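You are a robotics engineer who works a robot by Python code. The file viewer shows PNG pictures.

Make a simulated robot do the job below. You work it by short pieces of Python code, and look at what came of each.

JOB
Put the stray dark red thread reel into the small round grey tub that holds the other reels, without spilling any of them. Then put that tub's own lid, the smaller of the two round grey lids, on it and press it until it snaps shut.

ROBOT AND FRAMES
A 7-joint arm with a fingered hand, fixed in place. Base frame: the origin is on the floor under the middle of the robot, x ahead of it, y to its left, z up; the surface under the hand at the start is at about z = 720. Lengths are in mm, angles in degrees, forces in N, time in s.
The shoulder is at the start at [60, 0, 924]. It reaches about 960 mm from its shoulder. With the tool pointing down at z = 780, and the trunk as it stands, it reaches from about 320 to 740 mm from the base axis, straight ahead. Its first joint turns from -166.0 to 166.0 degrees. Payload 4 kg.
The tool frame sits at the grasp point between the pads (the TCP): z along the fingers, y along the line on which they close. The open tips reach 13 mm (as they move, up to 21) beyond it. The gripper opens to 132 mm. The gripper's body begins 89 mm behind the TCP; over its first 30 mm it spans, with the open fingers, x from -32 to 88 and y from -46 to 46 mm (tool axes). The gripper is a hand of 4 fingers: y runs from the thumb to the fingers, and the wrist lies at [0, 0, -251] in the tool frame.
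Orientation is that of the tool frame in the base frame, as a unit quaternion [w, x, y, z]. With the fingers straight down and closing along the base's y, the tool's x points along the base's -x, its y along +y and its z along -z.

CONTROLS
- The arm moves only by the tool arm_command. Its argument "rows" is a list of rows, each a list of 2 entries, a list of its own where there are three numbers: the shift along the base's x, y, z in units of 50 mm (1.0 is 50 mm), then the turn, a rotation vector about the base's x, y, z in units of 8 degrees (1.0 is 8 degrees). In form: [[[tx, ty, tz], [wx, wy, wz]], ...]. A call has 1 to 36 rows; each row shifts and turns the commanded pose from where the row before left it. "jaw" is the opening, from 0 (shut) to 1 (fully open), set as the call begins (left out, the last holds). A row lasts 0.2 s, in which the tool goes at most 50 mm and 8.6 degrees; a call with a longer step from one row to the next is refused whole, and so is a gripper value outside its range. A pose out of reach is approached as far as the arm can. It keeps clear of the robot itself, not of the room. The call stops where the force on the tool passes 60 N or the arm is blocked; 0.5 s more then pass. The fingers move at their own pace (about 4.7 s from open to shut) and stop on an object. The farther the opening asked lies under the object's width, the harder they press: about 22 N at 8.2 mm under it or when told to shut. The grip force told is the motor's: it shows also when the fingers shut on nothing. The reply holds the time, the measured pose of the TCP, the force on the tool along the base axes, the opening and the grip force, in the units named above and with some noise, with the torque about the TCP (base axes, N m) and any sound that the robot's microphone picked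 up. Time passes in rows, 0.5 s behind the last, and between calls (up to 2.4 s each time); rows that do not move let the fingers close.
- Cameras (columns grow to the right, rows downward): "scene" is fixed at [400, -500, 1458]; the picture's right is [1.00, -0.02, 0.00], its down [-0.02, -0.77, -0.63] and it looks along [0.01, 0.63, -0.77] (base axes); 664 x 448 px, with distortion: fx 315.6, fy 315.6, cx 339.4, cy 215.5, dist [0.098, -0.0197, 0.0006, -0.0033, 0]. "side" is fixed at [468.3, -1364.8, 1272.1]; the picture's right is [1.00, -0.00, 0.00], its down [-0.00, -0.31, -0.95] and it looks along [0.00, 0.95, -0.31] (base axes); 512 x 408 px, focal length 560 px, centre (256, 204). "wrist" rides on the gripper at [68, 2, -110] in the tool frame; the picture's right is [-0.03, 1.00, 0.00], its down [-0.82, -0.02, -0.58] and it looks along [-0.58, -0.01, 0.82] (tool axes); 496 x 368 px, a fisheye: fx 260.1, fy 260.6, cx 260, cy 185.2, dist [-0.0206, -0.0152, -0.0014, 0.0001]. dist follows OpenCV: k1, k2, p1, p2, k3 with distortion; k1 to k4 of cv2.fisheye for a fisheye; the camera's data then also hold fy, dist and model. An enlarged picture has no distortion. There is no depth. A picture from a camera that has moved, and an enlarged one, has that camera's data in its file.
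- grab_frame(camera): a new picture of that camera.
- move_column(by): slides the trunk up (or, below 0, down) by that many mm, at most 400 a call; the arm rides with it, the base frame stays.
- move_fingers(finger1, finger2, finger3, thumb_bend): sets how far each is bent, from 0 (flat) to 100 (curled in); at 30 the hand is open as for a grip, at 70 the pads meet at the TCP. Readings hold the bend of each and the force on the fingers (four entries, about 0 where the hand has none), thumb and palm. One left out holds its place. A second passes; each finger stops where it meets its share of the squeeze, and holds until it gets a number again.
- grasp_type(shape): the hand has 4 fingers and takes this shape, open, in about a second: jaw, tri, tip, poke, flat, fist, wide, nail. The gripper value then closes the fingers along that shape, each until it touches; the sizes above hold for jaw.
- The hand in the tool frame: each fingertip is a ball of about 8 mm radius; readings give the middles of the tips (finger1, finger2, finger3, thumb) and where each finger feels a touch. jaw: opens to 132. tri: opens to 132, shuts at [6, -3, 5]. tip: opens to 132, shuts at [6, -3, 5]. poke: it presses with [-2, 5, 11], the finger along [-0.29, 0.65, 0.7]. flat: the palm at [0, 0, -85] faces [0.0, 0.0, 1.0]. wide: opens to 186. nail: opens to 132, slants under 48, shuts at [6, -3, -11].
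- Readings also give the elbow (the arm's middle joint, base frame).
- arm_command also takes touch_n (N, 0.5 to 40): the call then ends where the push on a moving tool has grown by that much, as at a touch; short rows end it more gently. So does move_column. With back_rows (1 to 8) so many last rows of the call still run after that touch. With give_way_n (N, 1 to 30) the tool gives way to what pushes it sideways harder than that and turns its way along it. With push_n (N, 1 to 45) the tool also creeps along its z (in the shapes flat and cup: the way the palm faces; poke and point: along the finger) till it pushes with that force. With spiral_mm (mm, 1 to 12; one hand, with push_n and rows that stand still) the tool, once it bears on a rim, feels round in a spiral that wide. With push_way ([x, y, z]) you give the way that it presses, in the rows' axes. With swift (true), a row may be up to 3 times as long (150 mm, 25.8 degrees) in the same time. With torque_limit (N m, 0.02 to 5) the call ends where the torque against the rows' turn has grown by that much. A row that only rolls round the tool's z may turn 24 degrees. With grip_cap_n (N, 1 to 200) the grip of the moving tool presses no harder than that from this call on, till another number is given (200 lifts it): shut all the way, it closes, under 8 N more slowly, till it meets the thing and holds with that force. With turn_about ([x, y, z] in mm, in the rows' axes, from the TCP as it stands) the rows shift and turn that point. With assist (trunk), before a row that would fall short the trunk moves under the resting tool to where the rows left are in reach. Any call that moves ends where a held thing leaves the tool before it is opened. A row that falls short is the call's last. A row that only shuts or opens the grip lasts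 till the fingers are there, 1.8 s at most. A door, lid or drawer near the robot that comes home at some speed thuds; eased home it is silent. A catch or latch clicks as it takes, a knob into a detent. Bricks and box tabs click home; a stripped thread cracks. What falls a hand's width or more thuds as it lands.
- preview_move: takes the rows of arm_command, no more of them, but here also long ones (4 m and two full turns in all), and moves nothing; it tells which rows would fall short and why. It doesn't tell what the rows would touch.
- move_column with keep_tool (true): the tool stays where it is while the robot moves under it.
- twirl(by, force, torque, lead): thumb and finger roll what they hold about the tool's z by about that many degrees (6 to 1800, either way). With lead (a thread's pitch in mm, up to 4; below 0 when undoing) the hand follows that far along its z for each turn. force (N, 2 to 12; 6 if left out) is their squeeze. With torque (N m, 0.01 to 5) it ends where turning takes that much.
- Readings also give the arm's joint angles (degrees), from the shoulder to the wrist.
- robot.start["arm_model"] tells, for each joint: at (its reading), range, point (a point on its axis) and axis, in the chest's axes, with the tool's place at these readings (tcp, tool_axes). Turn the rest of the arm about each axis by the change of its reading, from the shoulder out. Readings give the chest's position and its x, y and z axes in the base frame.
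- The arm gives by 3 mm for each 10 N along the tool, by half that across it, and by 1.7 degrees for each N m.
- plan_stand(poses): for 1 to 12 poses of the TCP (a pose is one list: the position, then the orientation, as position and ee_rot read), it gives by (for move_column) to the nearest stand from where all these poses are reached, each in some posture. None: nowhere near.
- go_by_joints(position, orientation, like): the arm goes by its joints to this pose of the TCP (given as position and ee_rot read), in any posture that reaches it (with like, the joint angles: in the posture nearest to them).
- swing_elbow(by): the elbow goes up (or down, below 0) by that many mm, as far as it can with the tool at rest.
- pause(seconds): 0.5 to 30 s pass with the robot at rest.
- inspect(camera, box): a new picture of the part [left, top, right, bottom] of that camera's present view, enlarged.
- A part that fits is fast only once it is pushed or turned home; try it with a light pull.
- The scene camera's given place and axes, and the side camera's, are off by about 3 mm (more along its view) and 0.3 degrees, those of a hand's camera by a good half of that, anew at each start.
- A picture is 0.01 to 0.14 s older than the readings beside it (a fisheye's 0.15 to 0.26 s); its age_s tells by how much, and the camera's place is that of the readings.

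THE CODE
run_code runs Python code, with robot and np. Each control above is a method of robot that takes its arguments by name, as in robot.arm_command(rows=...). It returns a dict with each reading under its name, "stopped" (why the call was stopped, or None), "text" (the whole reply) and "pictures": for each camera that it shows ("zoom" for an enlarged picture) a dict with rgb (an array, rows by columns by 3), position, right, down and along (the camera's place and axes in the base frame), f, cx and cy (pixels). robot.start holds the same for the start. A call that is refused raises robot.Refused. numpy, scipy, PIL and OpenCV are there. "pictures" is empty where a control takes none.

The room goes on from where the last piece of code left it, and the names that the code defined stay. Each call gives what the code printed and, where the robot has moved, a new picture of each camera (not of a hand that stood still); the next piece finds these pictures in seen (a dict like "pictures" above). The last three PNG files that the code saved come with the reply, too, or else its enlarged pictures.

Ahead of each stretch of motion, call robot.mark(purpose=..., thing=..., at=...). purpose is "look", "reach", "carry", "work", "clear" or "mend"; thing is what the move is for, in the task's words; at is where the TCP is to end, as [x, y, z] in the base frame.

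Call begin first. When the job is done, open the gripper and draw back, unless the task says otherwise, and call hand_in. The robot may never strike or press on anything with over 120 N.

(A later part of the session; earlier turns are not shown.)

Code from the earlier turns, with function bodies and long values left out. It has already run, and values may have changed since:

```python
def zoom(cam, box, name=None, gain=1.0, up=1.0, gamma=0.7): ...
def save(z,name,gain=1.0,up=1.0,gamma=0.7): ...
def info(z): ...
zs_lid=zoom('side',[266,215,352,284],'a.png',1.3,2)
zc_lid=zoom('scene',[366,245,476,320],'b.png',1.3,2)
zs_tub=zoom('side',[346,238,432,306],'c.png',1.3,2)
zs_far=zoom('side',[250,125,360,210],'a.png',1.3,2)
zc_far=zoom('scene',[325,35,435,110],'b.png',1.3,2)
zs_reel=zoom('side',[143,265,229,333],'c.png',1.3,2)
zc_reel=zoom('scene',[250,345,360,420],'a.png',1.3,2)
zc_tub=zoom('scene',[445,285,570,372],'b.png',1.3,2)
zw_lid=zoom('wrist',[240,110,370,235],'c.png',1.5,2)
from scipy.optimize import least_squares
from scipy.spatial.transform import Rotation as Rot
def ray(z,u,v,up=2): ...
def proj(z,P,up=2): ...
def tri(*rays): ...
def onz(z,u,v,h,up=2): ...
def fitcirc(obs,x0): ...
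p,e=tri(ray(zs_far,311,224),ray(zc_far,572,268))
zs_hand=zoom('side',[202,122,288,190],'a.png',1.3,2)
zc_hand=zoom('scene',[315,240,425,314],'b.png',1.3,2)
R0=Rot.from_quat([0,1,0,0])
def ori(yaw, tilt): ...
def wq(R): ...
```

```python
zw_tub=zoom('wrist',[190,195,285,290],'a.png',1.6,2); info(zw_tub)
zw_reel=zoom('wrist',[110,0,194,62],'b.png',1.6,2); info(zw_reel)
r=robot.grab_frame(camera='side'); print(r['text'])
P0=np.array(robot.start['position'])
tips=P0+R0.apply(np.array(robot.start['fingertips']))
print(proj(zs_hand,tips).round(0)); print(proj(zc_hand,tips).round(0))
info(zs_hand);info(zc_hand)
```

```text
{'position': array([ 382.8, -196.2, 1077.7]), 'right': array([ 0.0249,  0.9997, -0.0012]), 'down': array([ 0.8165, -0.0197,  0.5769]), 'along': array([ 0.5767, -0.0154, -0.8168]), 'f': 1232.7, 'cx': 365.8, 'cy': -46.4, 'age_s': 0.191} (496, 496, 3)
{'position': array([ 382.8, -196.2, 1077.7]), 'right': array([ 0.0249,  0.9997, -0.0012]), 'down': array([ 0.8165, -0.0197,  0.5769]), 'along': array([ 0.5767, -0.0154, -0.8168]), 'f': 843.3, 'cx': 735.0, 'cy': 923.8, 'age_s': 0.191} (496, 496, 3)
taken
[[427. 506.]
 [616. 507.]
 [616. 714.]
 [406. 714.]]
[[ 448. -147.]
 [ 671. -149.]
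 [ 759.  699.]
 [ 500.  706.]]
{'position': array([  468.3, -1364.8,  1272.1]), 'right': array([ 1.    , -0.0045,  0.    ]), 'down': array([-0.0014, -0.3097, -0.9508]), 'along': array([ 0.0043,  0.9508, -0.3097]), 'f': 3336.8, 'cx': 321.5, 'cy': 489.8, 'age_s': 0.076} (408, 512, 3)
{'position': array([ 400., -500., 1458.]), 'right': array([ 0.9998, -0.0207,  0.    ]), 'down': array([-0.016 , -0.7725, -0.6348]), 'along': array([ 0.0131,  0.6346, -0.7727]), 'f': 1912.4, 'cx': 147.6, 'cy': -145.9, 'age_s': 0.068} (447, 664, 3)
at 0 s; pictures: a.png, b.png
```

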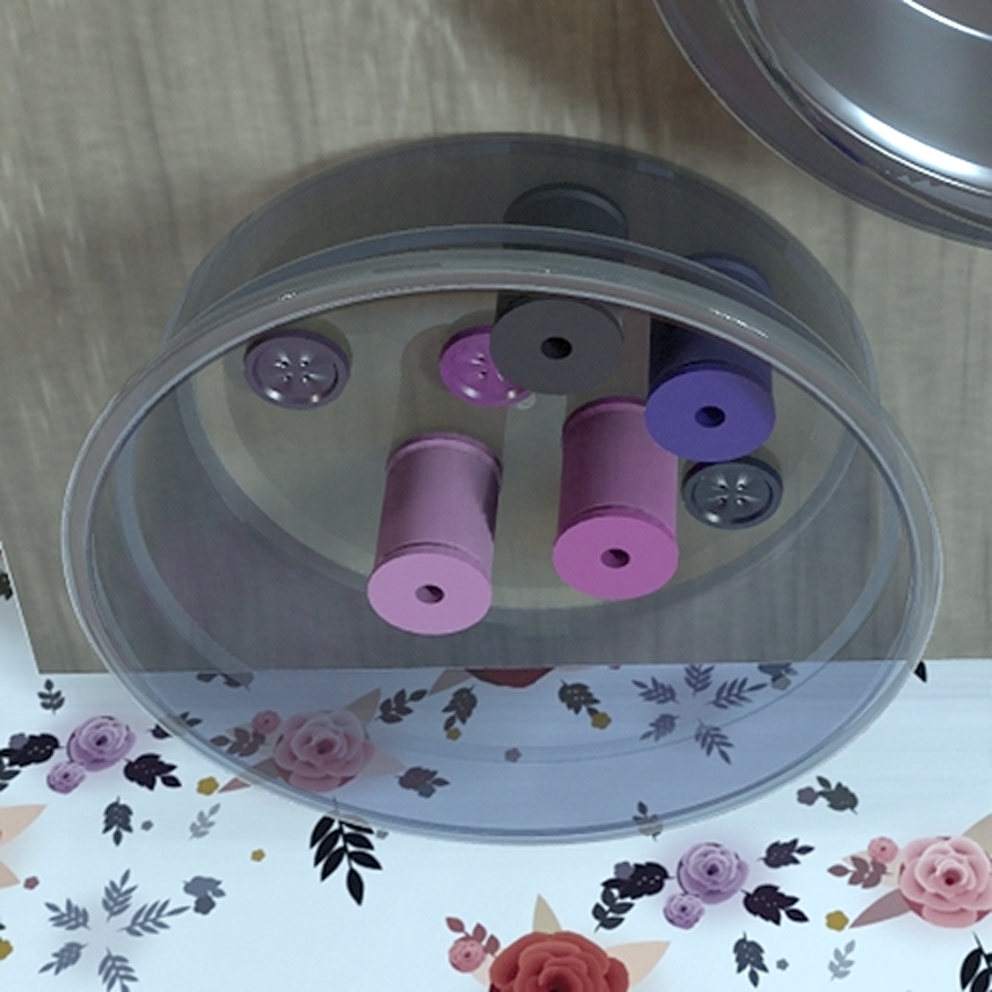

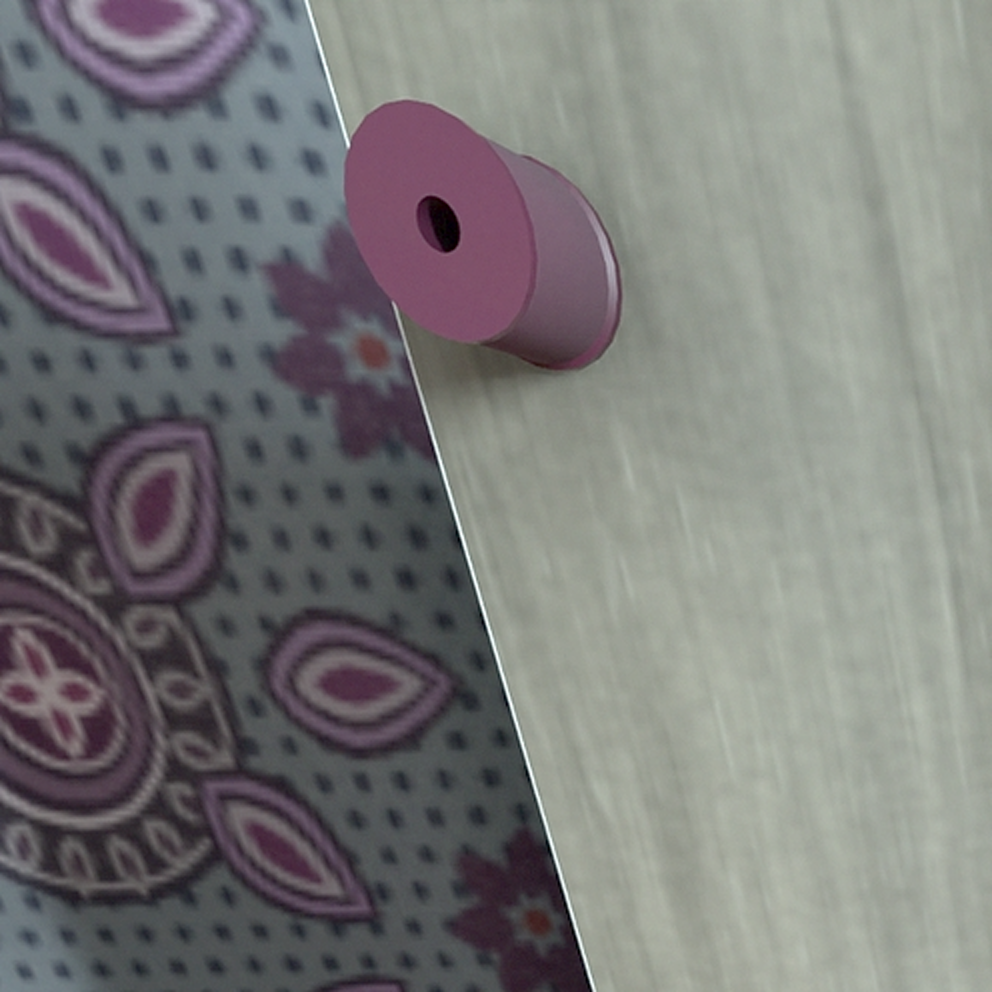

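```python
def camname(z):
    p=np.array(z['position'])
    if np.allclose(p,[400,-500,1458],atol=1): return 'scene'
    if np.allclose(p,[468.3,-1364.8,1272.1],atol=1): return 'side'
    return 'wrist'
CAL={'scene':np.zeros(6),'side':np.zeros(6),'wrist':np.zeros(6)}
def corr(z,cal=None,extra=None):
    c=(cal or CAL)[camname(z)].copy()
    if extra is not None: c=c+extra
    M=np.stack([z['right'],z['down'],z['along']],1).astype(float)
    U,_,Vt=np.linalg.svd(M); M=U@Vt
    M2=M@Rot.from_rotvec(np.radians(c[3:])).as_matrix()
    o=dict(z); o['position']=np.array(z['position'])+M@c[:3]; o['right'],o['down'],o['along']=M2.T
    return o
OBS={'reel':[(zs_reel,512,309),(zc_reel,654,437),(zw_reel,438,224)],
'blue':[(zs_tub,298,291),(zc_tub,453,272),(zw_tub,710,416)],
'black':[(zs_tub,226,353),(zc_tub,406,399),(zw_tub,557,348)],
'mag':[(zs_tub,534,334),(zc_tub,664,355),(zw_tub,616,558)],
'pink':[(zs_tub,638,421),(zc_tub,776,530),(zw_tub,431,593)],
'btn2':[(zs_tub,473,638),(zc_tub,607,713),(zw_tub,296,371)],
'dish':[(zs_lid,515,507),(zc_lid,629,478),(zw_lid,450,484)],
}
KNOWN=[(zs_hand,404,696,tips[3]),(zs_hand,620,696,tips[2]),(zc_hand,515,722,tips[3]),(zc_hand,782,712,tips[2])]
def bundle():
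    names=list(OBS); 
    x0=np.concatenate([np.zeros(18)]+[tri(*[ray(z,u,v) for z,u,v in OBS[n]])[0] for n in names])
    def res(x):
        cal={'scene':x[:6],'side':x[6:12],'wrist':x[12:18]}
        out=[x[:6]/np.array([2,2,4,.2,.2,.2]),x[6:12]/np.array([2,2,4,.2,.2,.2]),x[12:18]/np.array([1.1,1.1,2,.11,.11,.11])]
        for i,n in enumerate(names):
            P=x[18+3*i:21+3*i]
            for z,u,v in OBS[n]:
                o,d=ray(corr(z,cal),u,v); out.append(np.cross(P-o,d)/(0.4 if camname(z)=='wrist' else 0.3))
        for z,u,v,P in KNOWN:
            o,d=ray(corr(z,cal),u,v); out.append(np.cross(P-o,d)/1.2)
        zs=np.array([x[18+3*names.index(n)+2] for n in ['blue','black','mag','pink']]); out.append((zs-zs.mean())/0.3)
        return np.concatenate(out)
    s=least_squares(res,x0); x=s.x
    CAL.update({'scene':x[:6],'side':x[6:12],'wrist':x[12:18]})
    sd=np.sqrt(np.diag(np.linalg.inv(s.jac.T@s.jac)))
    print('cost',2*s.cost,{k:v.round(2) for k,v in CAL.items()})
    PT={n:x[18+3*i:21+3*i] for i,n in enumerate(names)}
    for i,n in enumerate(names): print(n,PT[n].round(1),sd[18+3*i:21+3*i].round(1))
    return PT
PT=bundle()
C=corr
print('tub outer rim',fitcirc([(C(zs_tub),[(38,280),(420,123),(978,362),(150,162),(800,185)]),(C(zc_tub),[(255,330),(550,57),(1103,560),(820,848),(330,140),(900,188),(1030,335),(1040,745),(480,735),(310,525)]),(C(zw_tub),[(62,530),(944,570),(520,843),(480,250)])],[780,-300,775,85]))
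print('lid outer',fitcirc([(C(zs_lid),[(82,395),(957,420),(520,582),(200,515),(850,530)]),(C(zc_lid),[(1090,490),(610,53),(740,838),(400,115),(950,205),(980,735),(400,725)]),(C(zw_lid),[(60,530),(887,490),(520,151),(420,858),(200,268),(780,248),(780,700),(160,770)])],[600,-150,750,85]))
print('reel top',fitcirc([(C(zs_reel),[(439,317),(586,305),(510,344)]),(C(zc_reel),[(579,440),(730,432),(658,354),(650,521)]),(C(zw_reel),[(345,180),(404,100),(536,255),(478,343)])],[333,-345,756,12]))
print('reel bottom',fitcirc([(C(zs_reel),[(447,482),(591,474),(520,511),(470,503),(570,498)]),(C(zc_reel),[(744,480),(668,563),(720,540)]),(C(zw_reel),[(622,290),(566,370),(600,215)])],[333,-345,724,12]))
```

```text
cost 12.64381798239048 {'scene': array([-0.78, -0.4 ,  4.63, -0.01, -0.04,  0.38]), 'side': array([ 0.29,  0.37, -0.09, -0.14, -0.05, -0.01]), 'wrist': array([ 0.97,  1.2 , -0.58, -0.09,  0.09, -0.04])}
reel [ 330.4 -340.5  750.8] [0.8 0.9 1.2]
blue [ 731.8 -207.6  753.7] [1.2 1.1 1.4]
black [ 712.9 -235.5  753.7] [1.2 1.1 1.4]
mag [ 771.8 -227.4  753.7] [1.3 1.1 1.4]
pink [ 781.9 -265.3  753.7] [1.3 1.1 1.4]
btn2 [ 748.1 -292.7  724.2] [1.3 1.1 1.5]
dish [ 600.4 -131.6  731. ] [0.9 1.2 1.5]
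tub outer rim (array([ 759.6, -247.4,  769.2,   84. ]), array([-0.7,  0.2,  0.1, -0.2,  1.7,  0.3, -0.8, -0. , -0.2, -0.5,  0.7,
        0.6, -1.1,  1.3, -0.3, -0.3, -0.4, -0.3,  1.6]))
lid outer (array([ 600.7, -131.7,  755.7,   87.7]), array([ 0.4, -0.8,  1.6,  1.2,  0.2, -0.8,  1.6, -0.1, -2.3, -0.2, -2.5,
        0.2, -0.9,  0.6,  0.8,  2.5, -0.7, -0.3, -0.6,  2.5]))
reel top (array([ 330.5, -340.3,  750.4,   12.5]), array([-0.1, -0.1, -0.1, -0.1, -0.2, -0.1,  0.1,  0.1, -0. ,  0.3,  0.1]))
reel bottom (array([ 330.5, -340.4,  719.1,   12.5]), array([-0.2, -0.2,  0.1, -0.2,  0. ,  0. ,  0.1,  0.3,  0. , -0.1,  0.2]))
at 0 s; pictures: none, as the robot has not moved
```

```python
robot.mark(purpose='reach', thing='stray dark red thread reel', at=[345,-345,756])
r=robot.grasp_type(shape='tip'); print(r['text'])
```

```text
clock: 0.9
position: [450.6, -198.6, 968.6]
ee_rot: [0.0, 0.0, 1.0, 0.0]
ft_force: [0.1, -0.5, -0.3]
torque: [0.0, -0.02, 0.02]
finger_gap: 131.7
gripper_force: 0.1
shape: tip
bend: [30.0, 30.0, 30.0, 30.0]
finger forces: [0.1, 0.1, 0.1, 0.0, 0.0, 0.0]
fingertips: [[18.1, 74.0, 5.2], [-18.1, 74.0, 5.5], [-18.0, -73.5, 4.8], [17.7, -73.7, 4.8]]
joint angles: [36.2, 11.7, 11.0, 95.1, -2.3, 73.4, -114.7]
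elbow: [156.5, -58.1, 1280.3]
trunk travel left (down, up): [-369.0, 221.0]
chest position: [-1.3, 0.2, 923.8]
chest axes: [[1.0, -0.0002, -0.0002], [0.0002, 1.0, 0.0], [0.0002, 0.0, 1.0]]
at 1 s; pictures: scene, wrist, side
```

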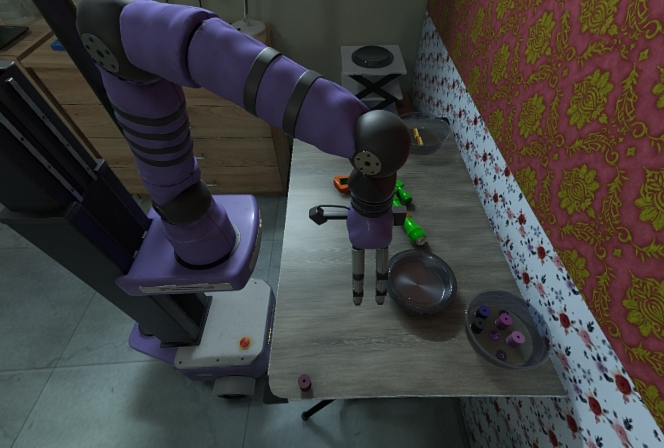

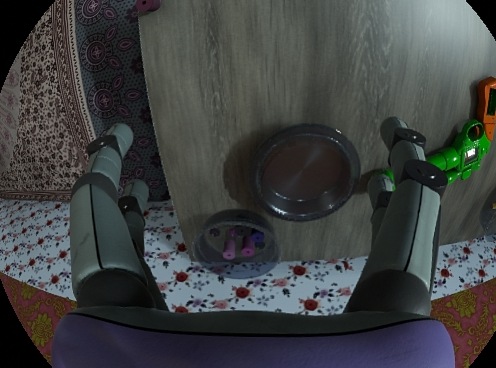

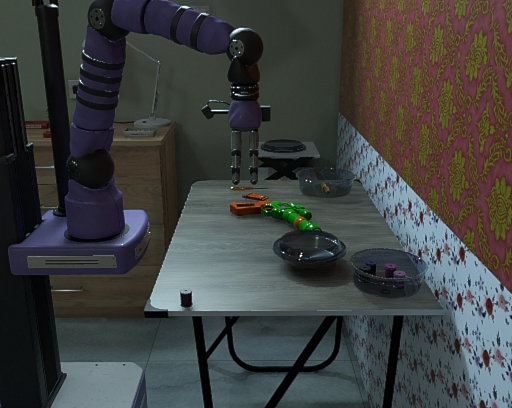

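```python
from scipy.spatial.transform import Slerp
from scipy.interpolate import CubicSpline
ST={'p':np.array(r['position']),'R':R0,'r':r}
def toR(q): return Rot.from_quat([q[1],q[2],q[3],q[0]])
def upd(r):
    ST['p']=np.array(r['position'],float); ST['R']=toR(r['ee_rot']); ST['r']=r; return r
def bez(pts,t):
    pts=[np.array(p,float) for p in pts]
    while len(pts)>1: pts=[(1-t)*a+t*b for a,b in zip(pts[:-1],pts[1:])]
    return pts[0]
def mkrows(ctrl,R1=None,vmax=35,wmax=6,p0=None,Rs=None,nmin=2,rot_span=(0,1)):
    p0=ST['p'] if p0 is None else p0; Rs=ST['R'] if Rs is None else Rs; R1=Rs if R1 is None else R1
    ts=np.linspace(0,1,400); path=np.array([bez([p0]+list(ctrl),t) for t in ts])
    s=np.concatenate([[0],np.cumsum(np.linalg.norm(np.diff(path,axis=0),axis=1))]); L=s[-1]
    ang=np.degrees((R1*Rs.inv()).magnitude())
    n=int(max(nmin,np.ceil(1.5*L/vmax),np.ceil(1.5*ang/wmax/(rot_span[1]-rot_span[0]))))
    u=np.linspace(0,1,n+1); e=3*u**2-2*u**3
    P=np.stack([np.interp(e*L,s,path[:,k]) for k in range(3)],1)
    er=np.clip((e-rot_span[0])/(rot_span[1]-rot_span[0]),0,1)
    Rr=Slerp([0,1],Rot.concatenate([Rs,R1]))(er)
    return [[((P[i+1]-P[i])/50).tolist(),(np.degrees((Rr[i+1]*Rr[i].inv()).as_rotvec())/8).tolist()] for i in range(n)]
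Z=[[0,0,0],[0,0,0]]
def go(rows,show=True,**kw):
    r=upd(robot.arm_command(rows=rows,**kw))
    if show: print(r['text'])
    return r
def wtips(r=None):
    r=r or ST['r']; return np.array(r['position'])+toR(r['ee_rot']).apply(np.array(r['fingertips']))
Rg=ori(-30,27)
reel=np.array([330.5,-340.4,751.0])
pre=reel+np.array([0,0,55])-Rg.apply([18,0,11])
rows=mkrows([pre+np.array([10,15,90]),pre],Rg)
print(len(rows),pre); pv=robot.preview_move(rows=rows); print(pv['text'])
```

```text
11 [ 340.06457676 -345.92211097  823.97290076]
every row is in reach
fingertips at the last pose, as now bent (base frame): [[365.0, -274.0, 812.0], [393.0, -290.0, 828.0], [319.0, -419.0, 828.0], [291.0, -402.0, 812.0]]
at 1 s; pictures: scene, wrist, side
```

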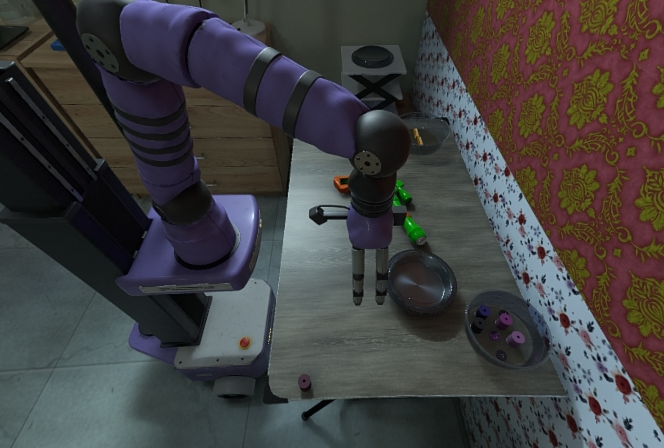

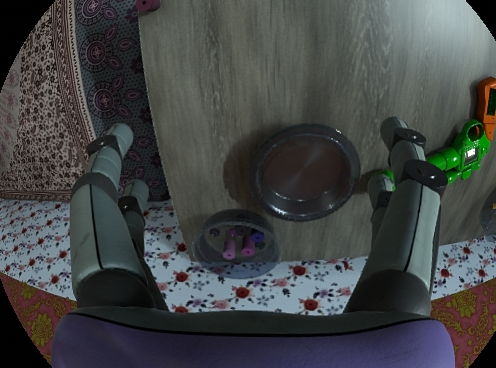

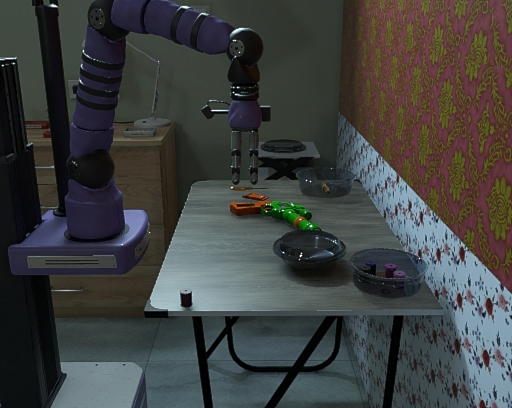

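```python
rows=mkrows([pre+np.array([10,15,90]),pre],Rg,vmax=30)
r=go(rows,jaw=0.34); print(wtips().round(1)); print(pre,np.round(wq(Rg),4))
```

```text
clock: 4.0
position: [339.6, -345.5, 825.5]
ee_rot: [0.223, 0.253, 0.94, -0.061]
ft_force: [-0.1, 0.6, 0.2]
torque: [0.0, -0.04, 0.01]
finger_gap: 43.5
gripper_force: 0.0
shape: tip
bend: [56.0, 56.0, 56.0, 57.0]
finger forces: [0.0, 0.1, 0.1, 0.0, 0.0, 0.0]
fingertips: [[17.9, 29.9, 5.5], [-18.5, 30.4, 6.0], [-18.2, -30.1, 6.1], [18.8, -30.1, 4.8]]
joint angles: [60.9, 10.3, 3.4, 130.4, 37.4, 18.8, -150.9]
elbow: [113.1, -90.6, 1279.3]
joints allow a turn about the tool's z of: [350.0, -120.0]
trunk travel left (down, up): [-369.0, 221.0]
chest position: [-1.3, 0.2, 923.8]
chest axes: [[1.0, -0.0002, -0.0001], [0.0002, 1.0, 0.0], [0.0001, 0.0, 1.0]]
[[ 342.9 -312.9  812.5]
 [ 371.5 -328.9  828.4]
 [ 340.9 -381.1  828.3]
 [ 311.8 -364.2  812.8]]
[ 340.06457676 -345.92211097  823.97290076] [ 0.2255  0.2517  0.9392 -0.0604]
at 4 s; pictures: scene, wrist, side
```

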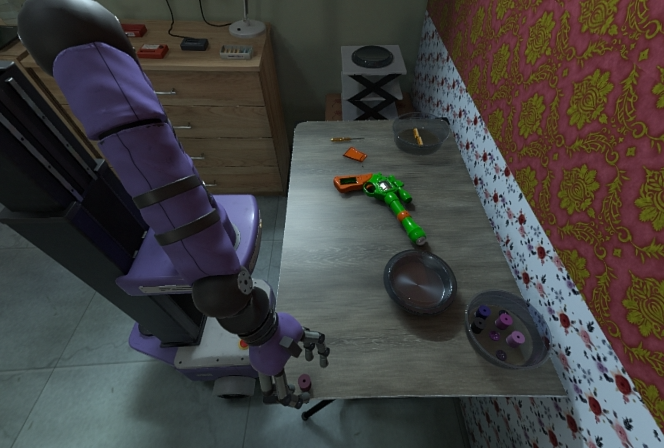

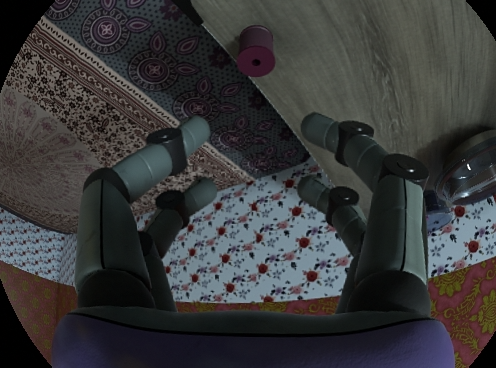

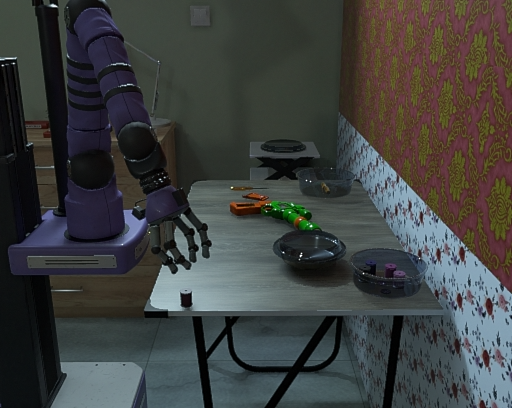

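```python
r1=ST['r']
zw_reel2=zoom('wrist',[170,10,350,150],'a.png',1.6,2); info(zw_reel2)
zw_f2=zoom('wrist',[250,90,450,310],'b.png',1.8,2); info(zw_f2)
zs_f2=zoom('side',[125,205,245,315],'c.png',1.5,2); info(zs_f2)
print(proj(C(zw_reel2),wtips()).round(0), proj(C(zw_reel2),reel).round(0))
print(proj(C(zs_f2),wtips()).round(0))
```

```text
{'position': array([ 246.3, -288.6,  890.5]), 'right': array([0.5202, 0.854 , 0.0082]), 'down': array([ 0.3964, -0.2499,  0.8834]), 'along': array([ 0.7565, -0.4562, -0.4686]), 'f': 559.2, 'cx': 247.8, 'cy': 526.8, 'age_s': 0.212} (496, 496, 3)
{'position': array([ 246.3, -288.6,  890.5]), 'right': array([0.5202, 0.854 , 0.0082]), 'down': array([ 0.3964, -0.2499,  0.8834]), 'along': array([ 0.7565, -0.4562, -0.4686]), 'f': 419.6, 'cx': 36.5, 'cy': 207.3, 'age_s': 0.212} (496, 496, 3)
{'position': array([  468.3, -1364.8,  1272.1]), 'right': array([ 1.    , -0.0045,  0.    ]), 'down': array([-0.0014, -0.3097, -0.9508]), 'along': array([ 0.0043,  0.9508, -0.3097]), 'f': 2078.9, 'cx': 519.3, 'cy': -3.7, 'age_s': 0.097} (408, 512, 3)
[[ 752.  815.]
 [ 723. 1081.]
 [ 251. 1087.]
 [ 198.  821.]] [[476. 482.]]
[[568. 387.]
 [665. 357.]
 [530. 437.]
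 [429. 465.]]
at 4 s; pictures: a.png, b.png, c.png
```

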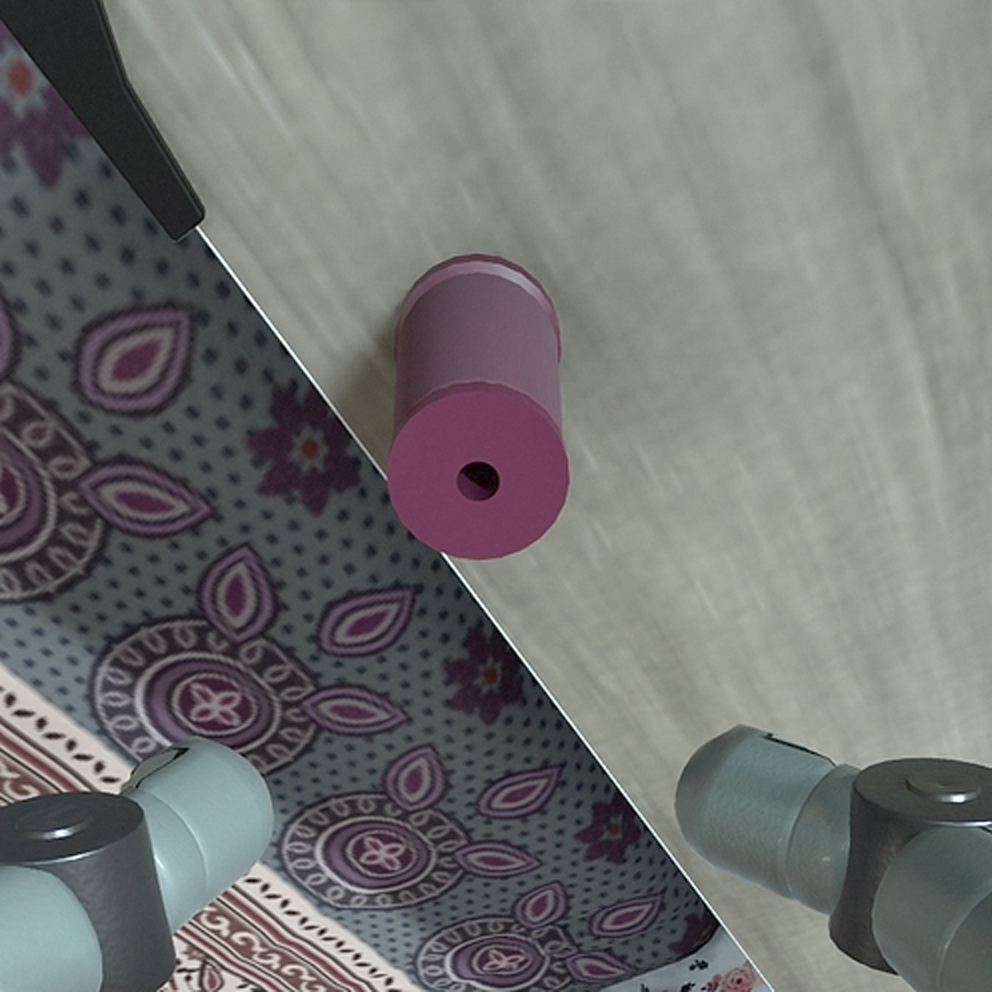

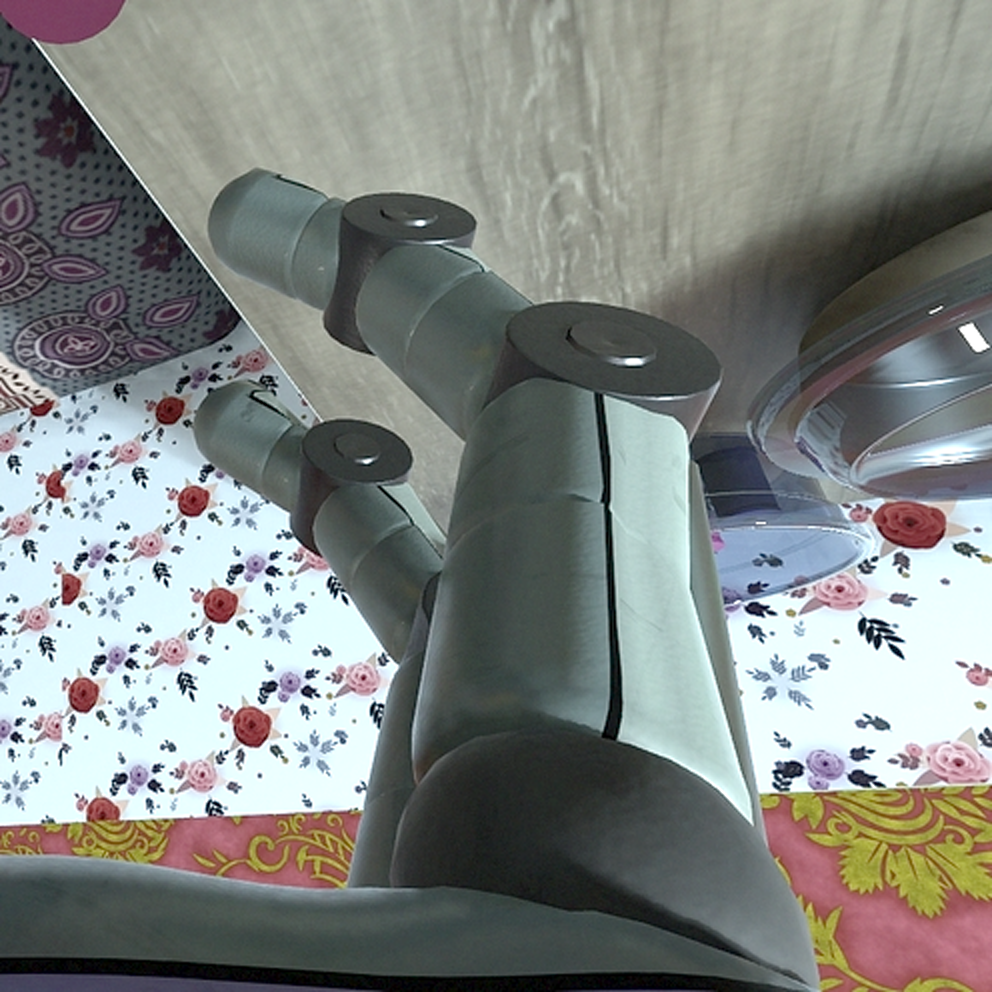

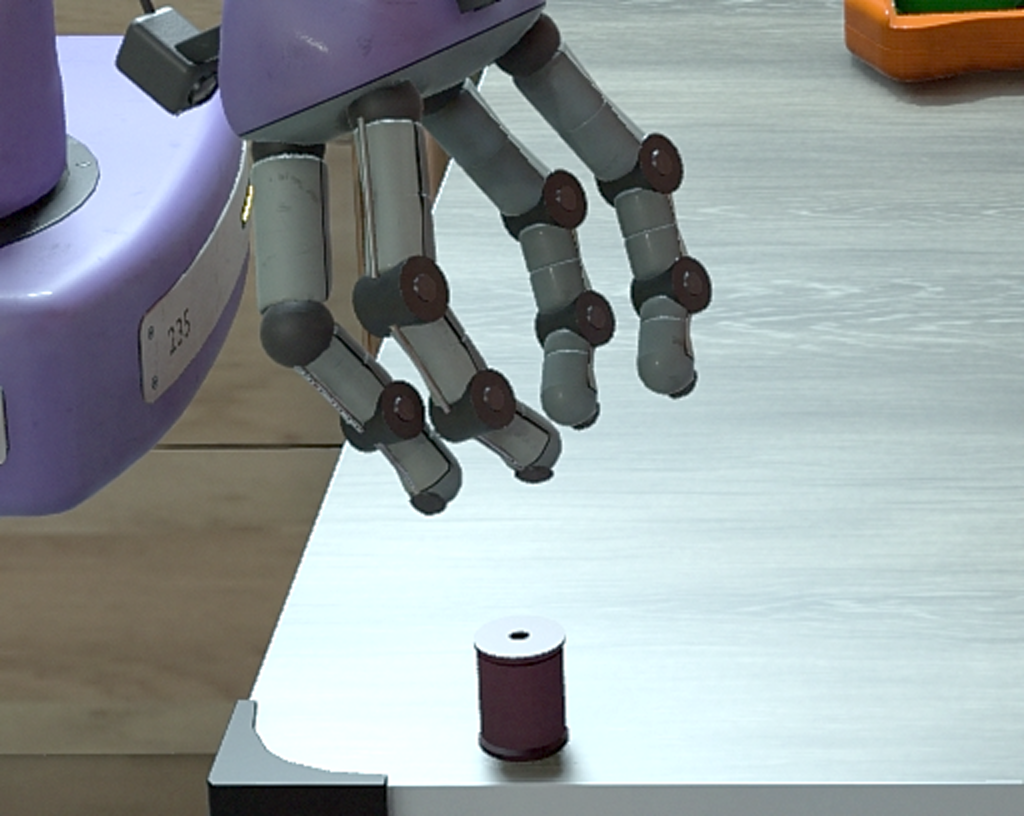

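```python
OBS['reel'].append((zw_reel2,478,481))
PT=bundle()
def intool(z,u,v,xp,r):
    o,d=ray(C(z),u,v); R=toR(r['ee_rot']); o=R.inv().apply(o-np.array(r['position'])); d=R.inv().apply(d)
    return (o+d*(xp-o[0])/d[0]).round(1)
print('distal',intool(zw_f2,410,214,27.5,r1),'mid',intool(zw_f2,612,341,28.5,r1),'f2 distal',intool(zw_f2,356,447,-8.5,r1))
Rr=toR(r1['ee_rot'])
for nm,(u,v) in {'thumb mid':(297,334)}.items():
    print(nm,intool(zs_f2,u,v,18,r1))
print('btn1',onz(C(zc_tub),545,523,724.2),'btn3',onz(C(zw_tub),733,493,724.2), 'tub centre dot',onz(C(zc_tub),588,502,722),onz(C(zw_tub),526,400,722))
print('tub inner rim',fitcirc([(C(zs_tub),[(70,275),(420,135),(945,350),(560,481),(250,430)]),(C(zc_tub),[(287,340),(550,72),(800,812),(480,682),(330,500)]),(C(zw_tub),[(480,291),(90,530),(920,570)])],[780,-300,775,85]))
print('tub floor',fitcirc([(C(zc_tub),[(470,213),(912,600),(700,290),(850,450),(870,760)]),(C(zw_tub),[(520,608),(200,430),(800,505),(300,545)])],[780,-300,725,70]))
```

```text
cost 12.8553232740853 {'scene': array([-0.79, -0.34,  5.1 , -0.01, -0.03,  0.38]), 'side': array([ 0.31,  0.39,  0.72, -0.13, -0.04, -0.01]), 'wrist': array([ 0.82,  1.24, -0.4 , -0.1 ,  0.1 , -0.03])}
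reel [ 330.6 -340.4  750.9] [0.6 0.8 0.8]
blue [ 731.7 -207.7  753.8] [1.  1.  1.1]
black [ 712.8 -235.6  753.8] [1.  1.  1.1]
mag [ 771.6 -227.5  753.9] [1.1 1.  1.2]
pink [ 781.7 -265.4  753.9] [1.1 1.  1.1]
btn2 [ 747.9 -292.7  724.4] [1.1 1.  1.2]
dish [ 600.4 -131.8  731.2] [0.8 1.  1.1]
distal [ 27.5  43.1 -11.1] mid [ 28.5  50.3 -43.4] f2 distal [ -8.5  42.9 -10.7]
thumb mid [ 18.  -55.3 -42. ]
btn1 [ 748.10814121 -252.73114709  724.2       ] btn3 [ 786.93113727 -204.73604203  724.2       ] tub centre dot [ 760.13040428 -247.69349876  722.        ] [ 760.11738347 -246.8945149   722.        ]
tub inner rim (array([ 760.1, -246.9,  770. ,   78.1]), array([-0.2, -0.7, -0.3, -0.5,  0.8,  0.1,  0.4, -0.2, -0.7, -0. , -0.3,
        1. ,  0.2]))
tub floor (array([ 757. , -249.3,  721. ,   68.9]), array([ 0.5,  0.8, -1.3, -1.7,  0.7,  0.9, -1.1,  0.8,  0.5]))
at 4 s; pictures: none, as the robot has not moved
```

```python
tubc=np.array([760.0,-247.2])
reels=np.array([PT[n][:2] for n in ['blue','black','mag','pink']]); btns=np.array([[748.1,-252.7],[747.9,-292.7],[786.9,-204.7]])
def handpts(yt):
    k=(30-yt)/10
    ch=[(yt,5.5,8.3),(43-8*k,-11+2*k,10),(53-5*k,-43+2*k,11),(36,-90,11)]
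    out=[]
    for sx in (18,-18):
        for sy in (1,-1):
            for a,b in zip(ch[:-1],ch[1:]):
                for t in np.linspace(0,1,5):
                    y,z,rr=(1-t)*np.array(a)+t*np.array(b); out.append([sx,sy*y,z,rr])
    return np.array(out)
HP=handpts(24.0)
def clear(spot,yaw,tilt,zp=746.0,det=False):
    R=ori(yaw,tilt); tcp=np.array([spot[0],spot[1],zp])-R.apply([18,0,5.3])
    W=tcp+R.apply(HP[:,:3]); rr=HP[:,3]
    d={}
    rad=np.linalg.norm(W[:,:2]-tubc,axis=1)
    zc=np.clip(W[:,2],721,772); Rw=71+(zc-721)/50*7
    dr=np.where(rad<Rw,Rw-rad,np.maximum(rad-84,0))
    d['tub']=(np.hypot(dr,W[:,2]-zc)-rr).min()
    d['reels']=min((np.hypot(np.maximum(np.linalg.norm(W[:,:2]-c,axis=1)-12.5,0),np.maximum(W[:,2]-754,0))-rr).min() for c in reels)
    d['wall']=(855-W[:,0]-rr).min()
    d['r_reels']=np.linalg.norm(reels-spot,axis=1).min()-25
    d['r_btn']=np.linalg.norm(btns-spot,axis=1).min()-23.5
    d['r_tub']=68-np.linalg.norm(spot-tubc)-12.5
    wr=np.linalg.norm(tcp+R.apply([0,0,-251])+[0,0,50]-np.array([59,0,924]))
    if det: return d,wr,tcp
    return min(d.values()) if wr<668 else -99
best=[]
for x in range(705,820,3):
    for y in range(-305,-190,3):
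        s=np.array([x,y])
        if np.linalg.norm(s-tubc)>55 or np.linalg.norm(reels-s,axis=1).min()<28 or np.linalg.norm(btns-s,axis=1).min()<26: continue
        b=max((clear(s,yw,t),x,y,yw,t) for yw in range(-70,45,5) for t in (20,24,27,30,33,36,40))
        best.append(b)
best.sort(reverse=True)
for b in best[:8]: print(np.round(b,1))
print()
for b in [b for b in best if b[1]<790][:8]: print(np.round(b,1))
```

```text
[  -2.  798. -239.   15.   40.]
[  -2.4  798.  -242.    15.    40. ]
[  -3.9  801.  -245.     5.    40. ]
[  -4.2  801.  -242.     5.    40. ]
[  -4.4  801.  -239.    10.    40. ]
[  -4.8  801.  -236.    15.    40. ]
[  -5.6  810.  -260.   -40.    40. ]
[  -5.7  807.  -224.     0.    40. ]

[  -6.7  777.  -296.   -45.    36. ]
[  -6.9  774.  -296.   -50.    36. ]
[  -7.  774. -299.  -50.   40.]
[  -7.  780. -296.  -40.   40.]
[  -7.2  729.  -272.    35.    36. ]
[  -7.3  777.  -293.   -45.    36. ]
[  -7.3  783.  -296.   -40.    40. ]
[  -7.7  726.  -272.    35.    36. ]
at 4 s; pictures: none, as the robot has not moved
```

```python
def longrow(p,R,p0=None,Rs=None):
    p0=ST['p'] if p0 is None else p0; Rs=ST['R'] if Rs is None else Rs
    return [((np.array(p)-p0)/50).tolist(),(np.degrees((R*Rs.inv()).as_rotvec())/8).tolist()]
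for t in (14,16,17,18,19,20):
    p=np.array([760,-247,775.]);R=ori(-19.5,t)
    pv=robot.preview_move(rows=[longrow(p,R)]); print(t,np.linalg.norm(p+R.apply([0,0,-251])-[59,0,924]).round(1),pv['text'].split('fingertips')[0][:300])
def handpts(yt):
    k=(30-yt)/10; out=[]
    for sx in (18,-18):
        for sy in (1,-1):
            th=(sx==18 and sy==-1)
            ch=[(yt,5.5,8.2),(43-8.5*k,-11+1*k,8.5),((55 if th else 50.5)-5.5*k,-43+2*k,9.3),(36,-90,10)]
            for a,b in zip(ch[:-1],ch[1:]):
                for t in np.linspace(0,1,6):
                    y,z,rr=(1-t)*np.array(a)+t*np.array(b); out.append([sx,sy*y,z,rr])
    return np.array(out)
HP=handpts(22.5)
for zp in (749,753,757):
    best=[]
    for x in range(705,820,3):
        for y in range(-305,-190,3):
            s=np.array([x,y])
            if np.linalg.norm(s-tubc)>53 or np.linalg.norm(reels-s,axis=1).min()<27 or np.linalg.norm(btns-s,axis=1).min()<25: continue
            b=max((clear(s,yw,t,zp),x,y,yw,t) for yw in range(-70,65,5) for t in (16,20,24,28,32,36,40,45))
            best.append(b)
    best.sort(reverse=True)
    print('zp',zp)
    for sel in (lambda b:b[1]>=790,lambda b:760<b[1]<790,lambda b:b[1]<=760):
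        for b in [b for b in best if sel(b)][:2]: print(np.round(b,1),{k:round(float(v),1) for k,v in clear(np.array(b[1:3]),b[3],b[4],zp,True)[0].items()})
```

```text
14 689.0 every row is in reach

16 680.3 every row is in reach

17 676.0 every row is in reach

18 671.7 every row is in reach

19 667.4 every row is in reach

20 663.1 every row is in reach

zp 749
[  -0.  798. -236.   20.   45.] {'tub': 0.5, 'reels': -0.0, 'wall': 17.1, 'r_reels': 2.7, 'r_btn': 9.7, 'r_tub': 15.9}
[  -0.9  801.  -242.    10.    45. ] {'tub': -0.9, 'reels': -0.7, 'wall': 16.7, 'r_reels': 5.3, 'r_btn': 16.4, 'r_tub': 14.2}
[  -5.2  786.  -293.   -35.    45. ] {'tub': -5.2, 'reels': -3.9, 'wall': 26.9, 'r_reels': 2.9, 'r_btn': 14.6, 'r_tub': 2.8}
[  -5.3  780.  -296.   -45.    45. ] {'tub': -5.3, 'reels': -4.5, 'wall': 30.4, 'r_reels': 5.7, 'r_btn': 8.8, 'r_tub': 2.8}
[  -4.3  726.  -272.    35.    36. ] {'tub': -4.2, 'reels': -4.3, 'wall': 83.1, 'r_reels': 13.8, 'r_btn': 5.8, 'r_tub': 13.4}
[  -4.5  723.  -272.    35.    36. ] {'tub': -4.5, 'reels': -3.1, 'wall': 86.1, 'r_reels': 12.8, 'r_btn': 8.2, 'r_tub': 11.0}
zp 753
[ 8.00e-01  8.01e+02 -2.36e+02  1.50e+01  4.50e+01] {'tub': 0.8, 'reels': 1.8, 'wall': 15.3, 'r_reels': 5.6, 'r_btn': 10.8, 'r_tub': 13.0}
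[ 7.00e-01  8.01e+02 -2.45e+02  1.00e+01  4.50e+01] {'tub': 0.7, 'reels': 1.3, 'wall': 16.7, 'r_reels': 3.1, 'r_btn': 19.2, 'r_tub': 14.4}
[  -1.7  786.  -293.   -40.    45. ] {'tub': -1.7, 'reels': -0.7, 'wall': 25.9, 'r_reels': 2.9, 'r_btn': 14.6, 'r_tub': 2.8}
[  -1.8  780.  -296.   -50.    45. ] {'tub': -1.8, 'reels': -0.7, 'wall': 29.1, 'r_reels': 5.7, 'r_btn': 8.8, 'r_tub': 2.8}
[  -2.6  717.  -272.    30.    28. ] {'tub': -2.6, 'reels': -2.5, 'wall': 90.0, 'r_reels': 11.7, 'r_btn': 13.1, 'r_tub': 5.9}
[  -3.1  723.  -272.    35.    36. ] {'tub': -3.1, 'reels': -2.9, 'wall': 86.1, 'r_reels': 12.8, 'r_btn': 8.2, 'r_tub': 11.0}
zp 757
[   3.9  801.  -236.    15.    45. ] {'tub': 3.9, 'reels': 4.0, 'wall': 15.3, 'r_reels': 5.6, 'r_btn': 10.8, 'r_tub': 13.0}
[   3.9  801.  -239.    15.    45. ] {'tub': 3.9, 'reels': 4.1, 'wall': 15.3, 'r_reels': 6.5, 'r_btn': 13.6, 'r_tub': 13.7}
[   2.1  786.  -293.   -45.    45. ] {'tub': 2.1, 'reels': 2.8, 'wall': 24.4, 'r_reels': 2.9, 'r_btn': 14.6, 'r_tub': 2.8}
[   2.1  780.  -296.   -55.    45. ] {'tub': 2.1, 'reels': 3.3, 'wall': 28.2, 'r_reels': 5.7, 'r_btn': 8.8, 'r_tub': 2.8}
[-6.00e-01  7.32e+02 -2.72e+02  1.00e+01  2.40e+01] {'tub': -0.6, 'reels': -0.4, 'wall': 78.4, 'r_reels': 16.2, 'r_btn': 1.6, 'r_tub': 18.1}
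[-7.00e-01  7.29e+02 -2.75e+02  3.00e+01  3.20e+01] {'tub': -0.7, 'reels': -0.2, 'wall': 79.9, 'r_reels': 17.6, 'r_btn': 2.4, 'r_tub': 13.9}
at 4 s; pictures: scene, wrist, side
```

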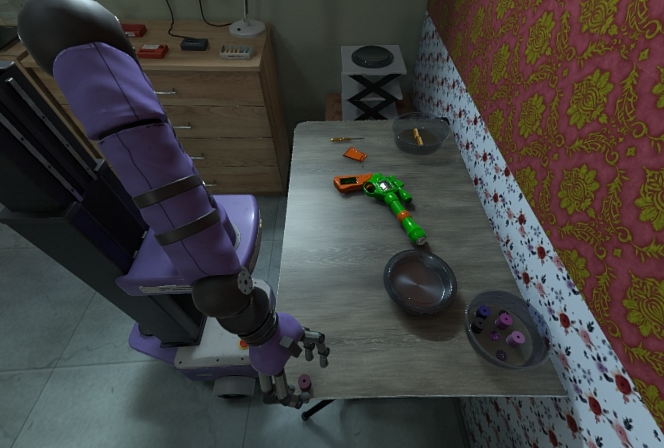

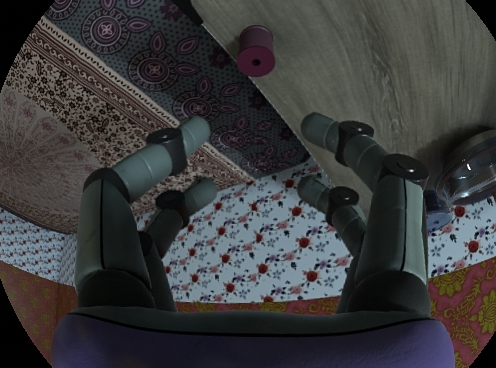

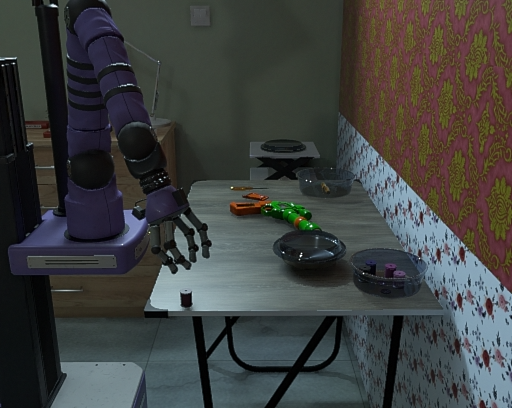

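```python
print('wall',tri(ray(C(zc_tub),1200,735),ray(C(zw_tub),322,746)),tri(ray(C(zc_tub),1088,258),ray(C(zw_tub),713,871)),tri(ray(C(zc_tub),994,38),ray(C(zw_tub),950,878)))
from scipy.optimize import minimize
def handpts2(yl,yu):
    a=handpts(yl); b=handpts(yu); return np.vstack([a[a[:,0]>0],b[b[:,0]<0],[[80,0,-112,10],[80,15,-112,10],[80,-15,-112,10]]])
def clear2(v,HP,zp,det=False):
    spot=np.array(v[:2]); R=ori(v[2],v[3]); tcp=np.array([spot[0],spot[1],zp])-R.apply([18,0,5.3])
    W=tcp+R.apply(HP[:,:3]); rr=HP[:,3]; d={}
    rad=np.linalg.norm(W[:,:2]-tubc,axis=1)
    zc=np.clip(W[:,2],721,771.5); Rw=71+(zc-721)/50*7
    dr=np.where(rad<Rw,Rw-rad,np.maximum(rad-84,0))
    d['tub']=(np.hypot(dr,W[:,2]-zc)-rr).min()
    d['reels']=min((np.hypot(np.maximum(np.linalg.norm(W[:,:2]-c,axis=1)-12.5,0),np.maximum(W[:,2]-754,0))-rr).min() for c in reels)
    d['wall']=(865-W[:,0]-rr).min()
    d['r_reels']=np.linalg.norm(reels-spot,axis=1).min()-25
    d['r_btn']=np.linalg.norm(btns-spot,axis=1).min()-23.5
    d['r_tub']=68-np.linalg.norm(spot-tubc)-12.5
    d['reach']=(685-np.linalg.norm(tcp+R.apply([0,0,-251])+[0,0,50]-np.array([59,0,924])))
    return d if det else min(d.values())
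for yu in (22.5,30,45):
    HPx=handpts2(22.5,yu)
    for zp in (749,):
        for s0 in ([801,-238,15,45],[810,-240,5,32],[725,-273,35,35],[720,-275,30,20],[780,-296,-45,40],[758,-198,-60,30]):
            s=min((minimize(lambda v:-clear2(v,HPx,zp),np.array(s0)+np.random.randn(4)*[2,2,6,3],method='Nelder-Mead',options={'initial_simplex':np.array(s0)+np.random.randn(5,4)*[3,3,8,5]}) for _ in range(4)),key=lambda s:s.fun)
            print(yu,zp,s.x.round(1),round(-s.fun,1),{k:round(float(v),1) for k,v in clear2(s.x,HPx,zp,True).items()})
```

```text
wall (array([ 869.3, -301.3,  726.1]), [0.5, 0.5]) (array([ 868.6, -210.9,  759.9]), [0.2, 0.2]) (array([ 868.2, -159.3,  762.5]), [0.1, 0.1])
22.5 749 [ 797.7 -231.6   24.6   47.7] 1.3 {'tub': 1.3, 'reels': 1.3, 'wall': 27.6, 'r_reels': 1.3, 'r_btn': 5.5, 'r_tub': 14.7, 'reach': 29.0}
22.5 749 [ 8.019e+02 -2.506e+02  6.000e-01  4.820e+01] -0.0 {'tub': -0.0, 'reels': -0.0, 'wall': 30.5, 'r_reels': -0.0, 'r_btn': 24.8, 'r_tub': 13.5, 'reach': 64.3}
22.5 749 [ 726.5 -274.1   40.    29.5] -0.8 {'tub': -0.8, 'reels': -0.8, 'wall': 88.3, 'r_reels': 15.9, 'r_btn': 4.8, 'r_tub': 12.6, 'reach': -0.8}
22.5 749 [ 726.6 -274.2   40.1   29.6] -0.8 {'tub': -0.8, 'reels': -0.7, 'wall': 88.3, 'r_reels': 16.0, 'r_btn': 4.8, 'r_tub': 12.6, 'reach': -0.8}
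22.5 749 [ 786.6 -296.2  -38.5   49.1] -2.7 {'tub': -2.7, 'reels': -2.0, 'wall': 37.7, 'r_reels': 6.2, 'r_btn': 15.3, 'r_tub': -0.2, 'reach': 69.4}
22.5 749 [ 776.1 -186.7  -14.6   40.3] -7.1 {'tub': -7.1, 'reels': -4.9, 'wall': 48.4, 'r_reels': 16.1, 'r_btn': -2.5, 'r_tub': -7.1, 'reach': 90.4}
30 749 [ 799.3 -239.4   16.    48.9] -0.6 {'tub': -0.6, 'reels': -0.6, 'wall': 26.3, 'r_reels': 5.1, 'r_btn': 13.3, 'r_tub': 15.4, 'reach': 46.8}
30 749 [ 816.8 -245.     2.1   33.5] -1.3 {'tub': -1.3, 'reels': 12.2, 'wall': 8.8, 'r_reels': 15.6, 'r_btn': 26.7, 'r_tub': -1.3, 'reach': -1.3}
30 749 [ 726.6 -274.1   40.    29.5] -0.8 {'tub': -0.8, 'reels': -0.7, 'wall': 84.5, 'r_reels': 15.9, 'r_btn': 4.8, 'r_tub': 12.6, 'reach': -0.8}
30 749 [ 727.6 -273.6   41.1   31.1] -0.9 {'tub': -0.9, 'reels': -0.9, 'wall': 83.7, 'r_reels': 15.9, 'r_btn': 4.3, 'r_tub': 13.7, 'reach': -0.9}
30 749 [ 789.9 -291.4  -32.    48.5] -1.7 {'tub': -1.7, 'reels': -1.7, 'wall': 30.7, 'r_reels': 2.2, 'r_btn': 18.5, 'r_tub': 2.2, 'reach': 71.9}
30 749 [ 755.1 -184.8    4.7   27.6] -7.1 {'tub': -7.1, 'reels': 1.2, 'wall': 67.3, 'r_reels': 7.8, 'r_btn': 14.0, 'r_tub': -7.1, 'reach': 50.9}
45 749 [ 811.8 -232.2   16.1   36.3] 1.5 {'tub': 1.5, 'reels': 12.2, 'wall': 4.5, 'r_reels': 15.5, 'r_btn': 13.6, 'r_tub': 1.5, 'reach': 1.5}
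45 749 [ 8.135e+02 -2.468e+02  4.000e-01  3.330e+01] 2.0 {'tub': 2.0, 'reels': 9.0, 'wall': 12.8, 'r_reels': 11.8, 'r_btn': 26.4, 'r_tub': 2.0, 'reach': 2.0}
45 749 [ 726.5 -274.1   40.    29.5] -0.8 {'tub': -0.8, 'reels': -0.8, 'wall': 76.9, 'r_reels': 15.9, 'r_btn': 4.8, 'r_tub': 12.6, 'reach': -0.8}
45 749 [ 726.5 -274.1   40.    29.5] -0.8 {'tub': -0.8, 'reels': -0.8, 'wall': 76.9, 'r_reels': 15.9, 'r_btn': 4.8, 'r_tub': 12.5, 'reach': -0.8}
45 749 [ 784.8 -295.6  -62.8   39.1] 1.2 {'tub': 1.2, 'reels': 9.0, 'wall': 14.5, 'r_reels': 5.3, 'r_btn': 13.5, 'r_tub': 1.2, 'reach': 1.2}
45 749 [ 747.  -186.    12.1   14. ] -7.1 {'tub': -7.1, 'reels': -0.6, 'wall': 66.2, 'r_reels': 1.5, 'r_btn': 20.6, 'r_tub': -7.1, 'reach': -0.3}
at 4 s; pictures: none, as the robot has not moved
```

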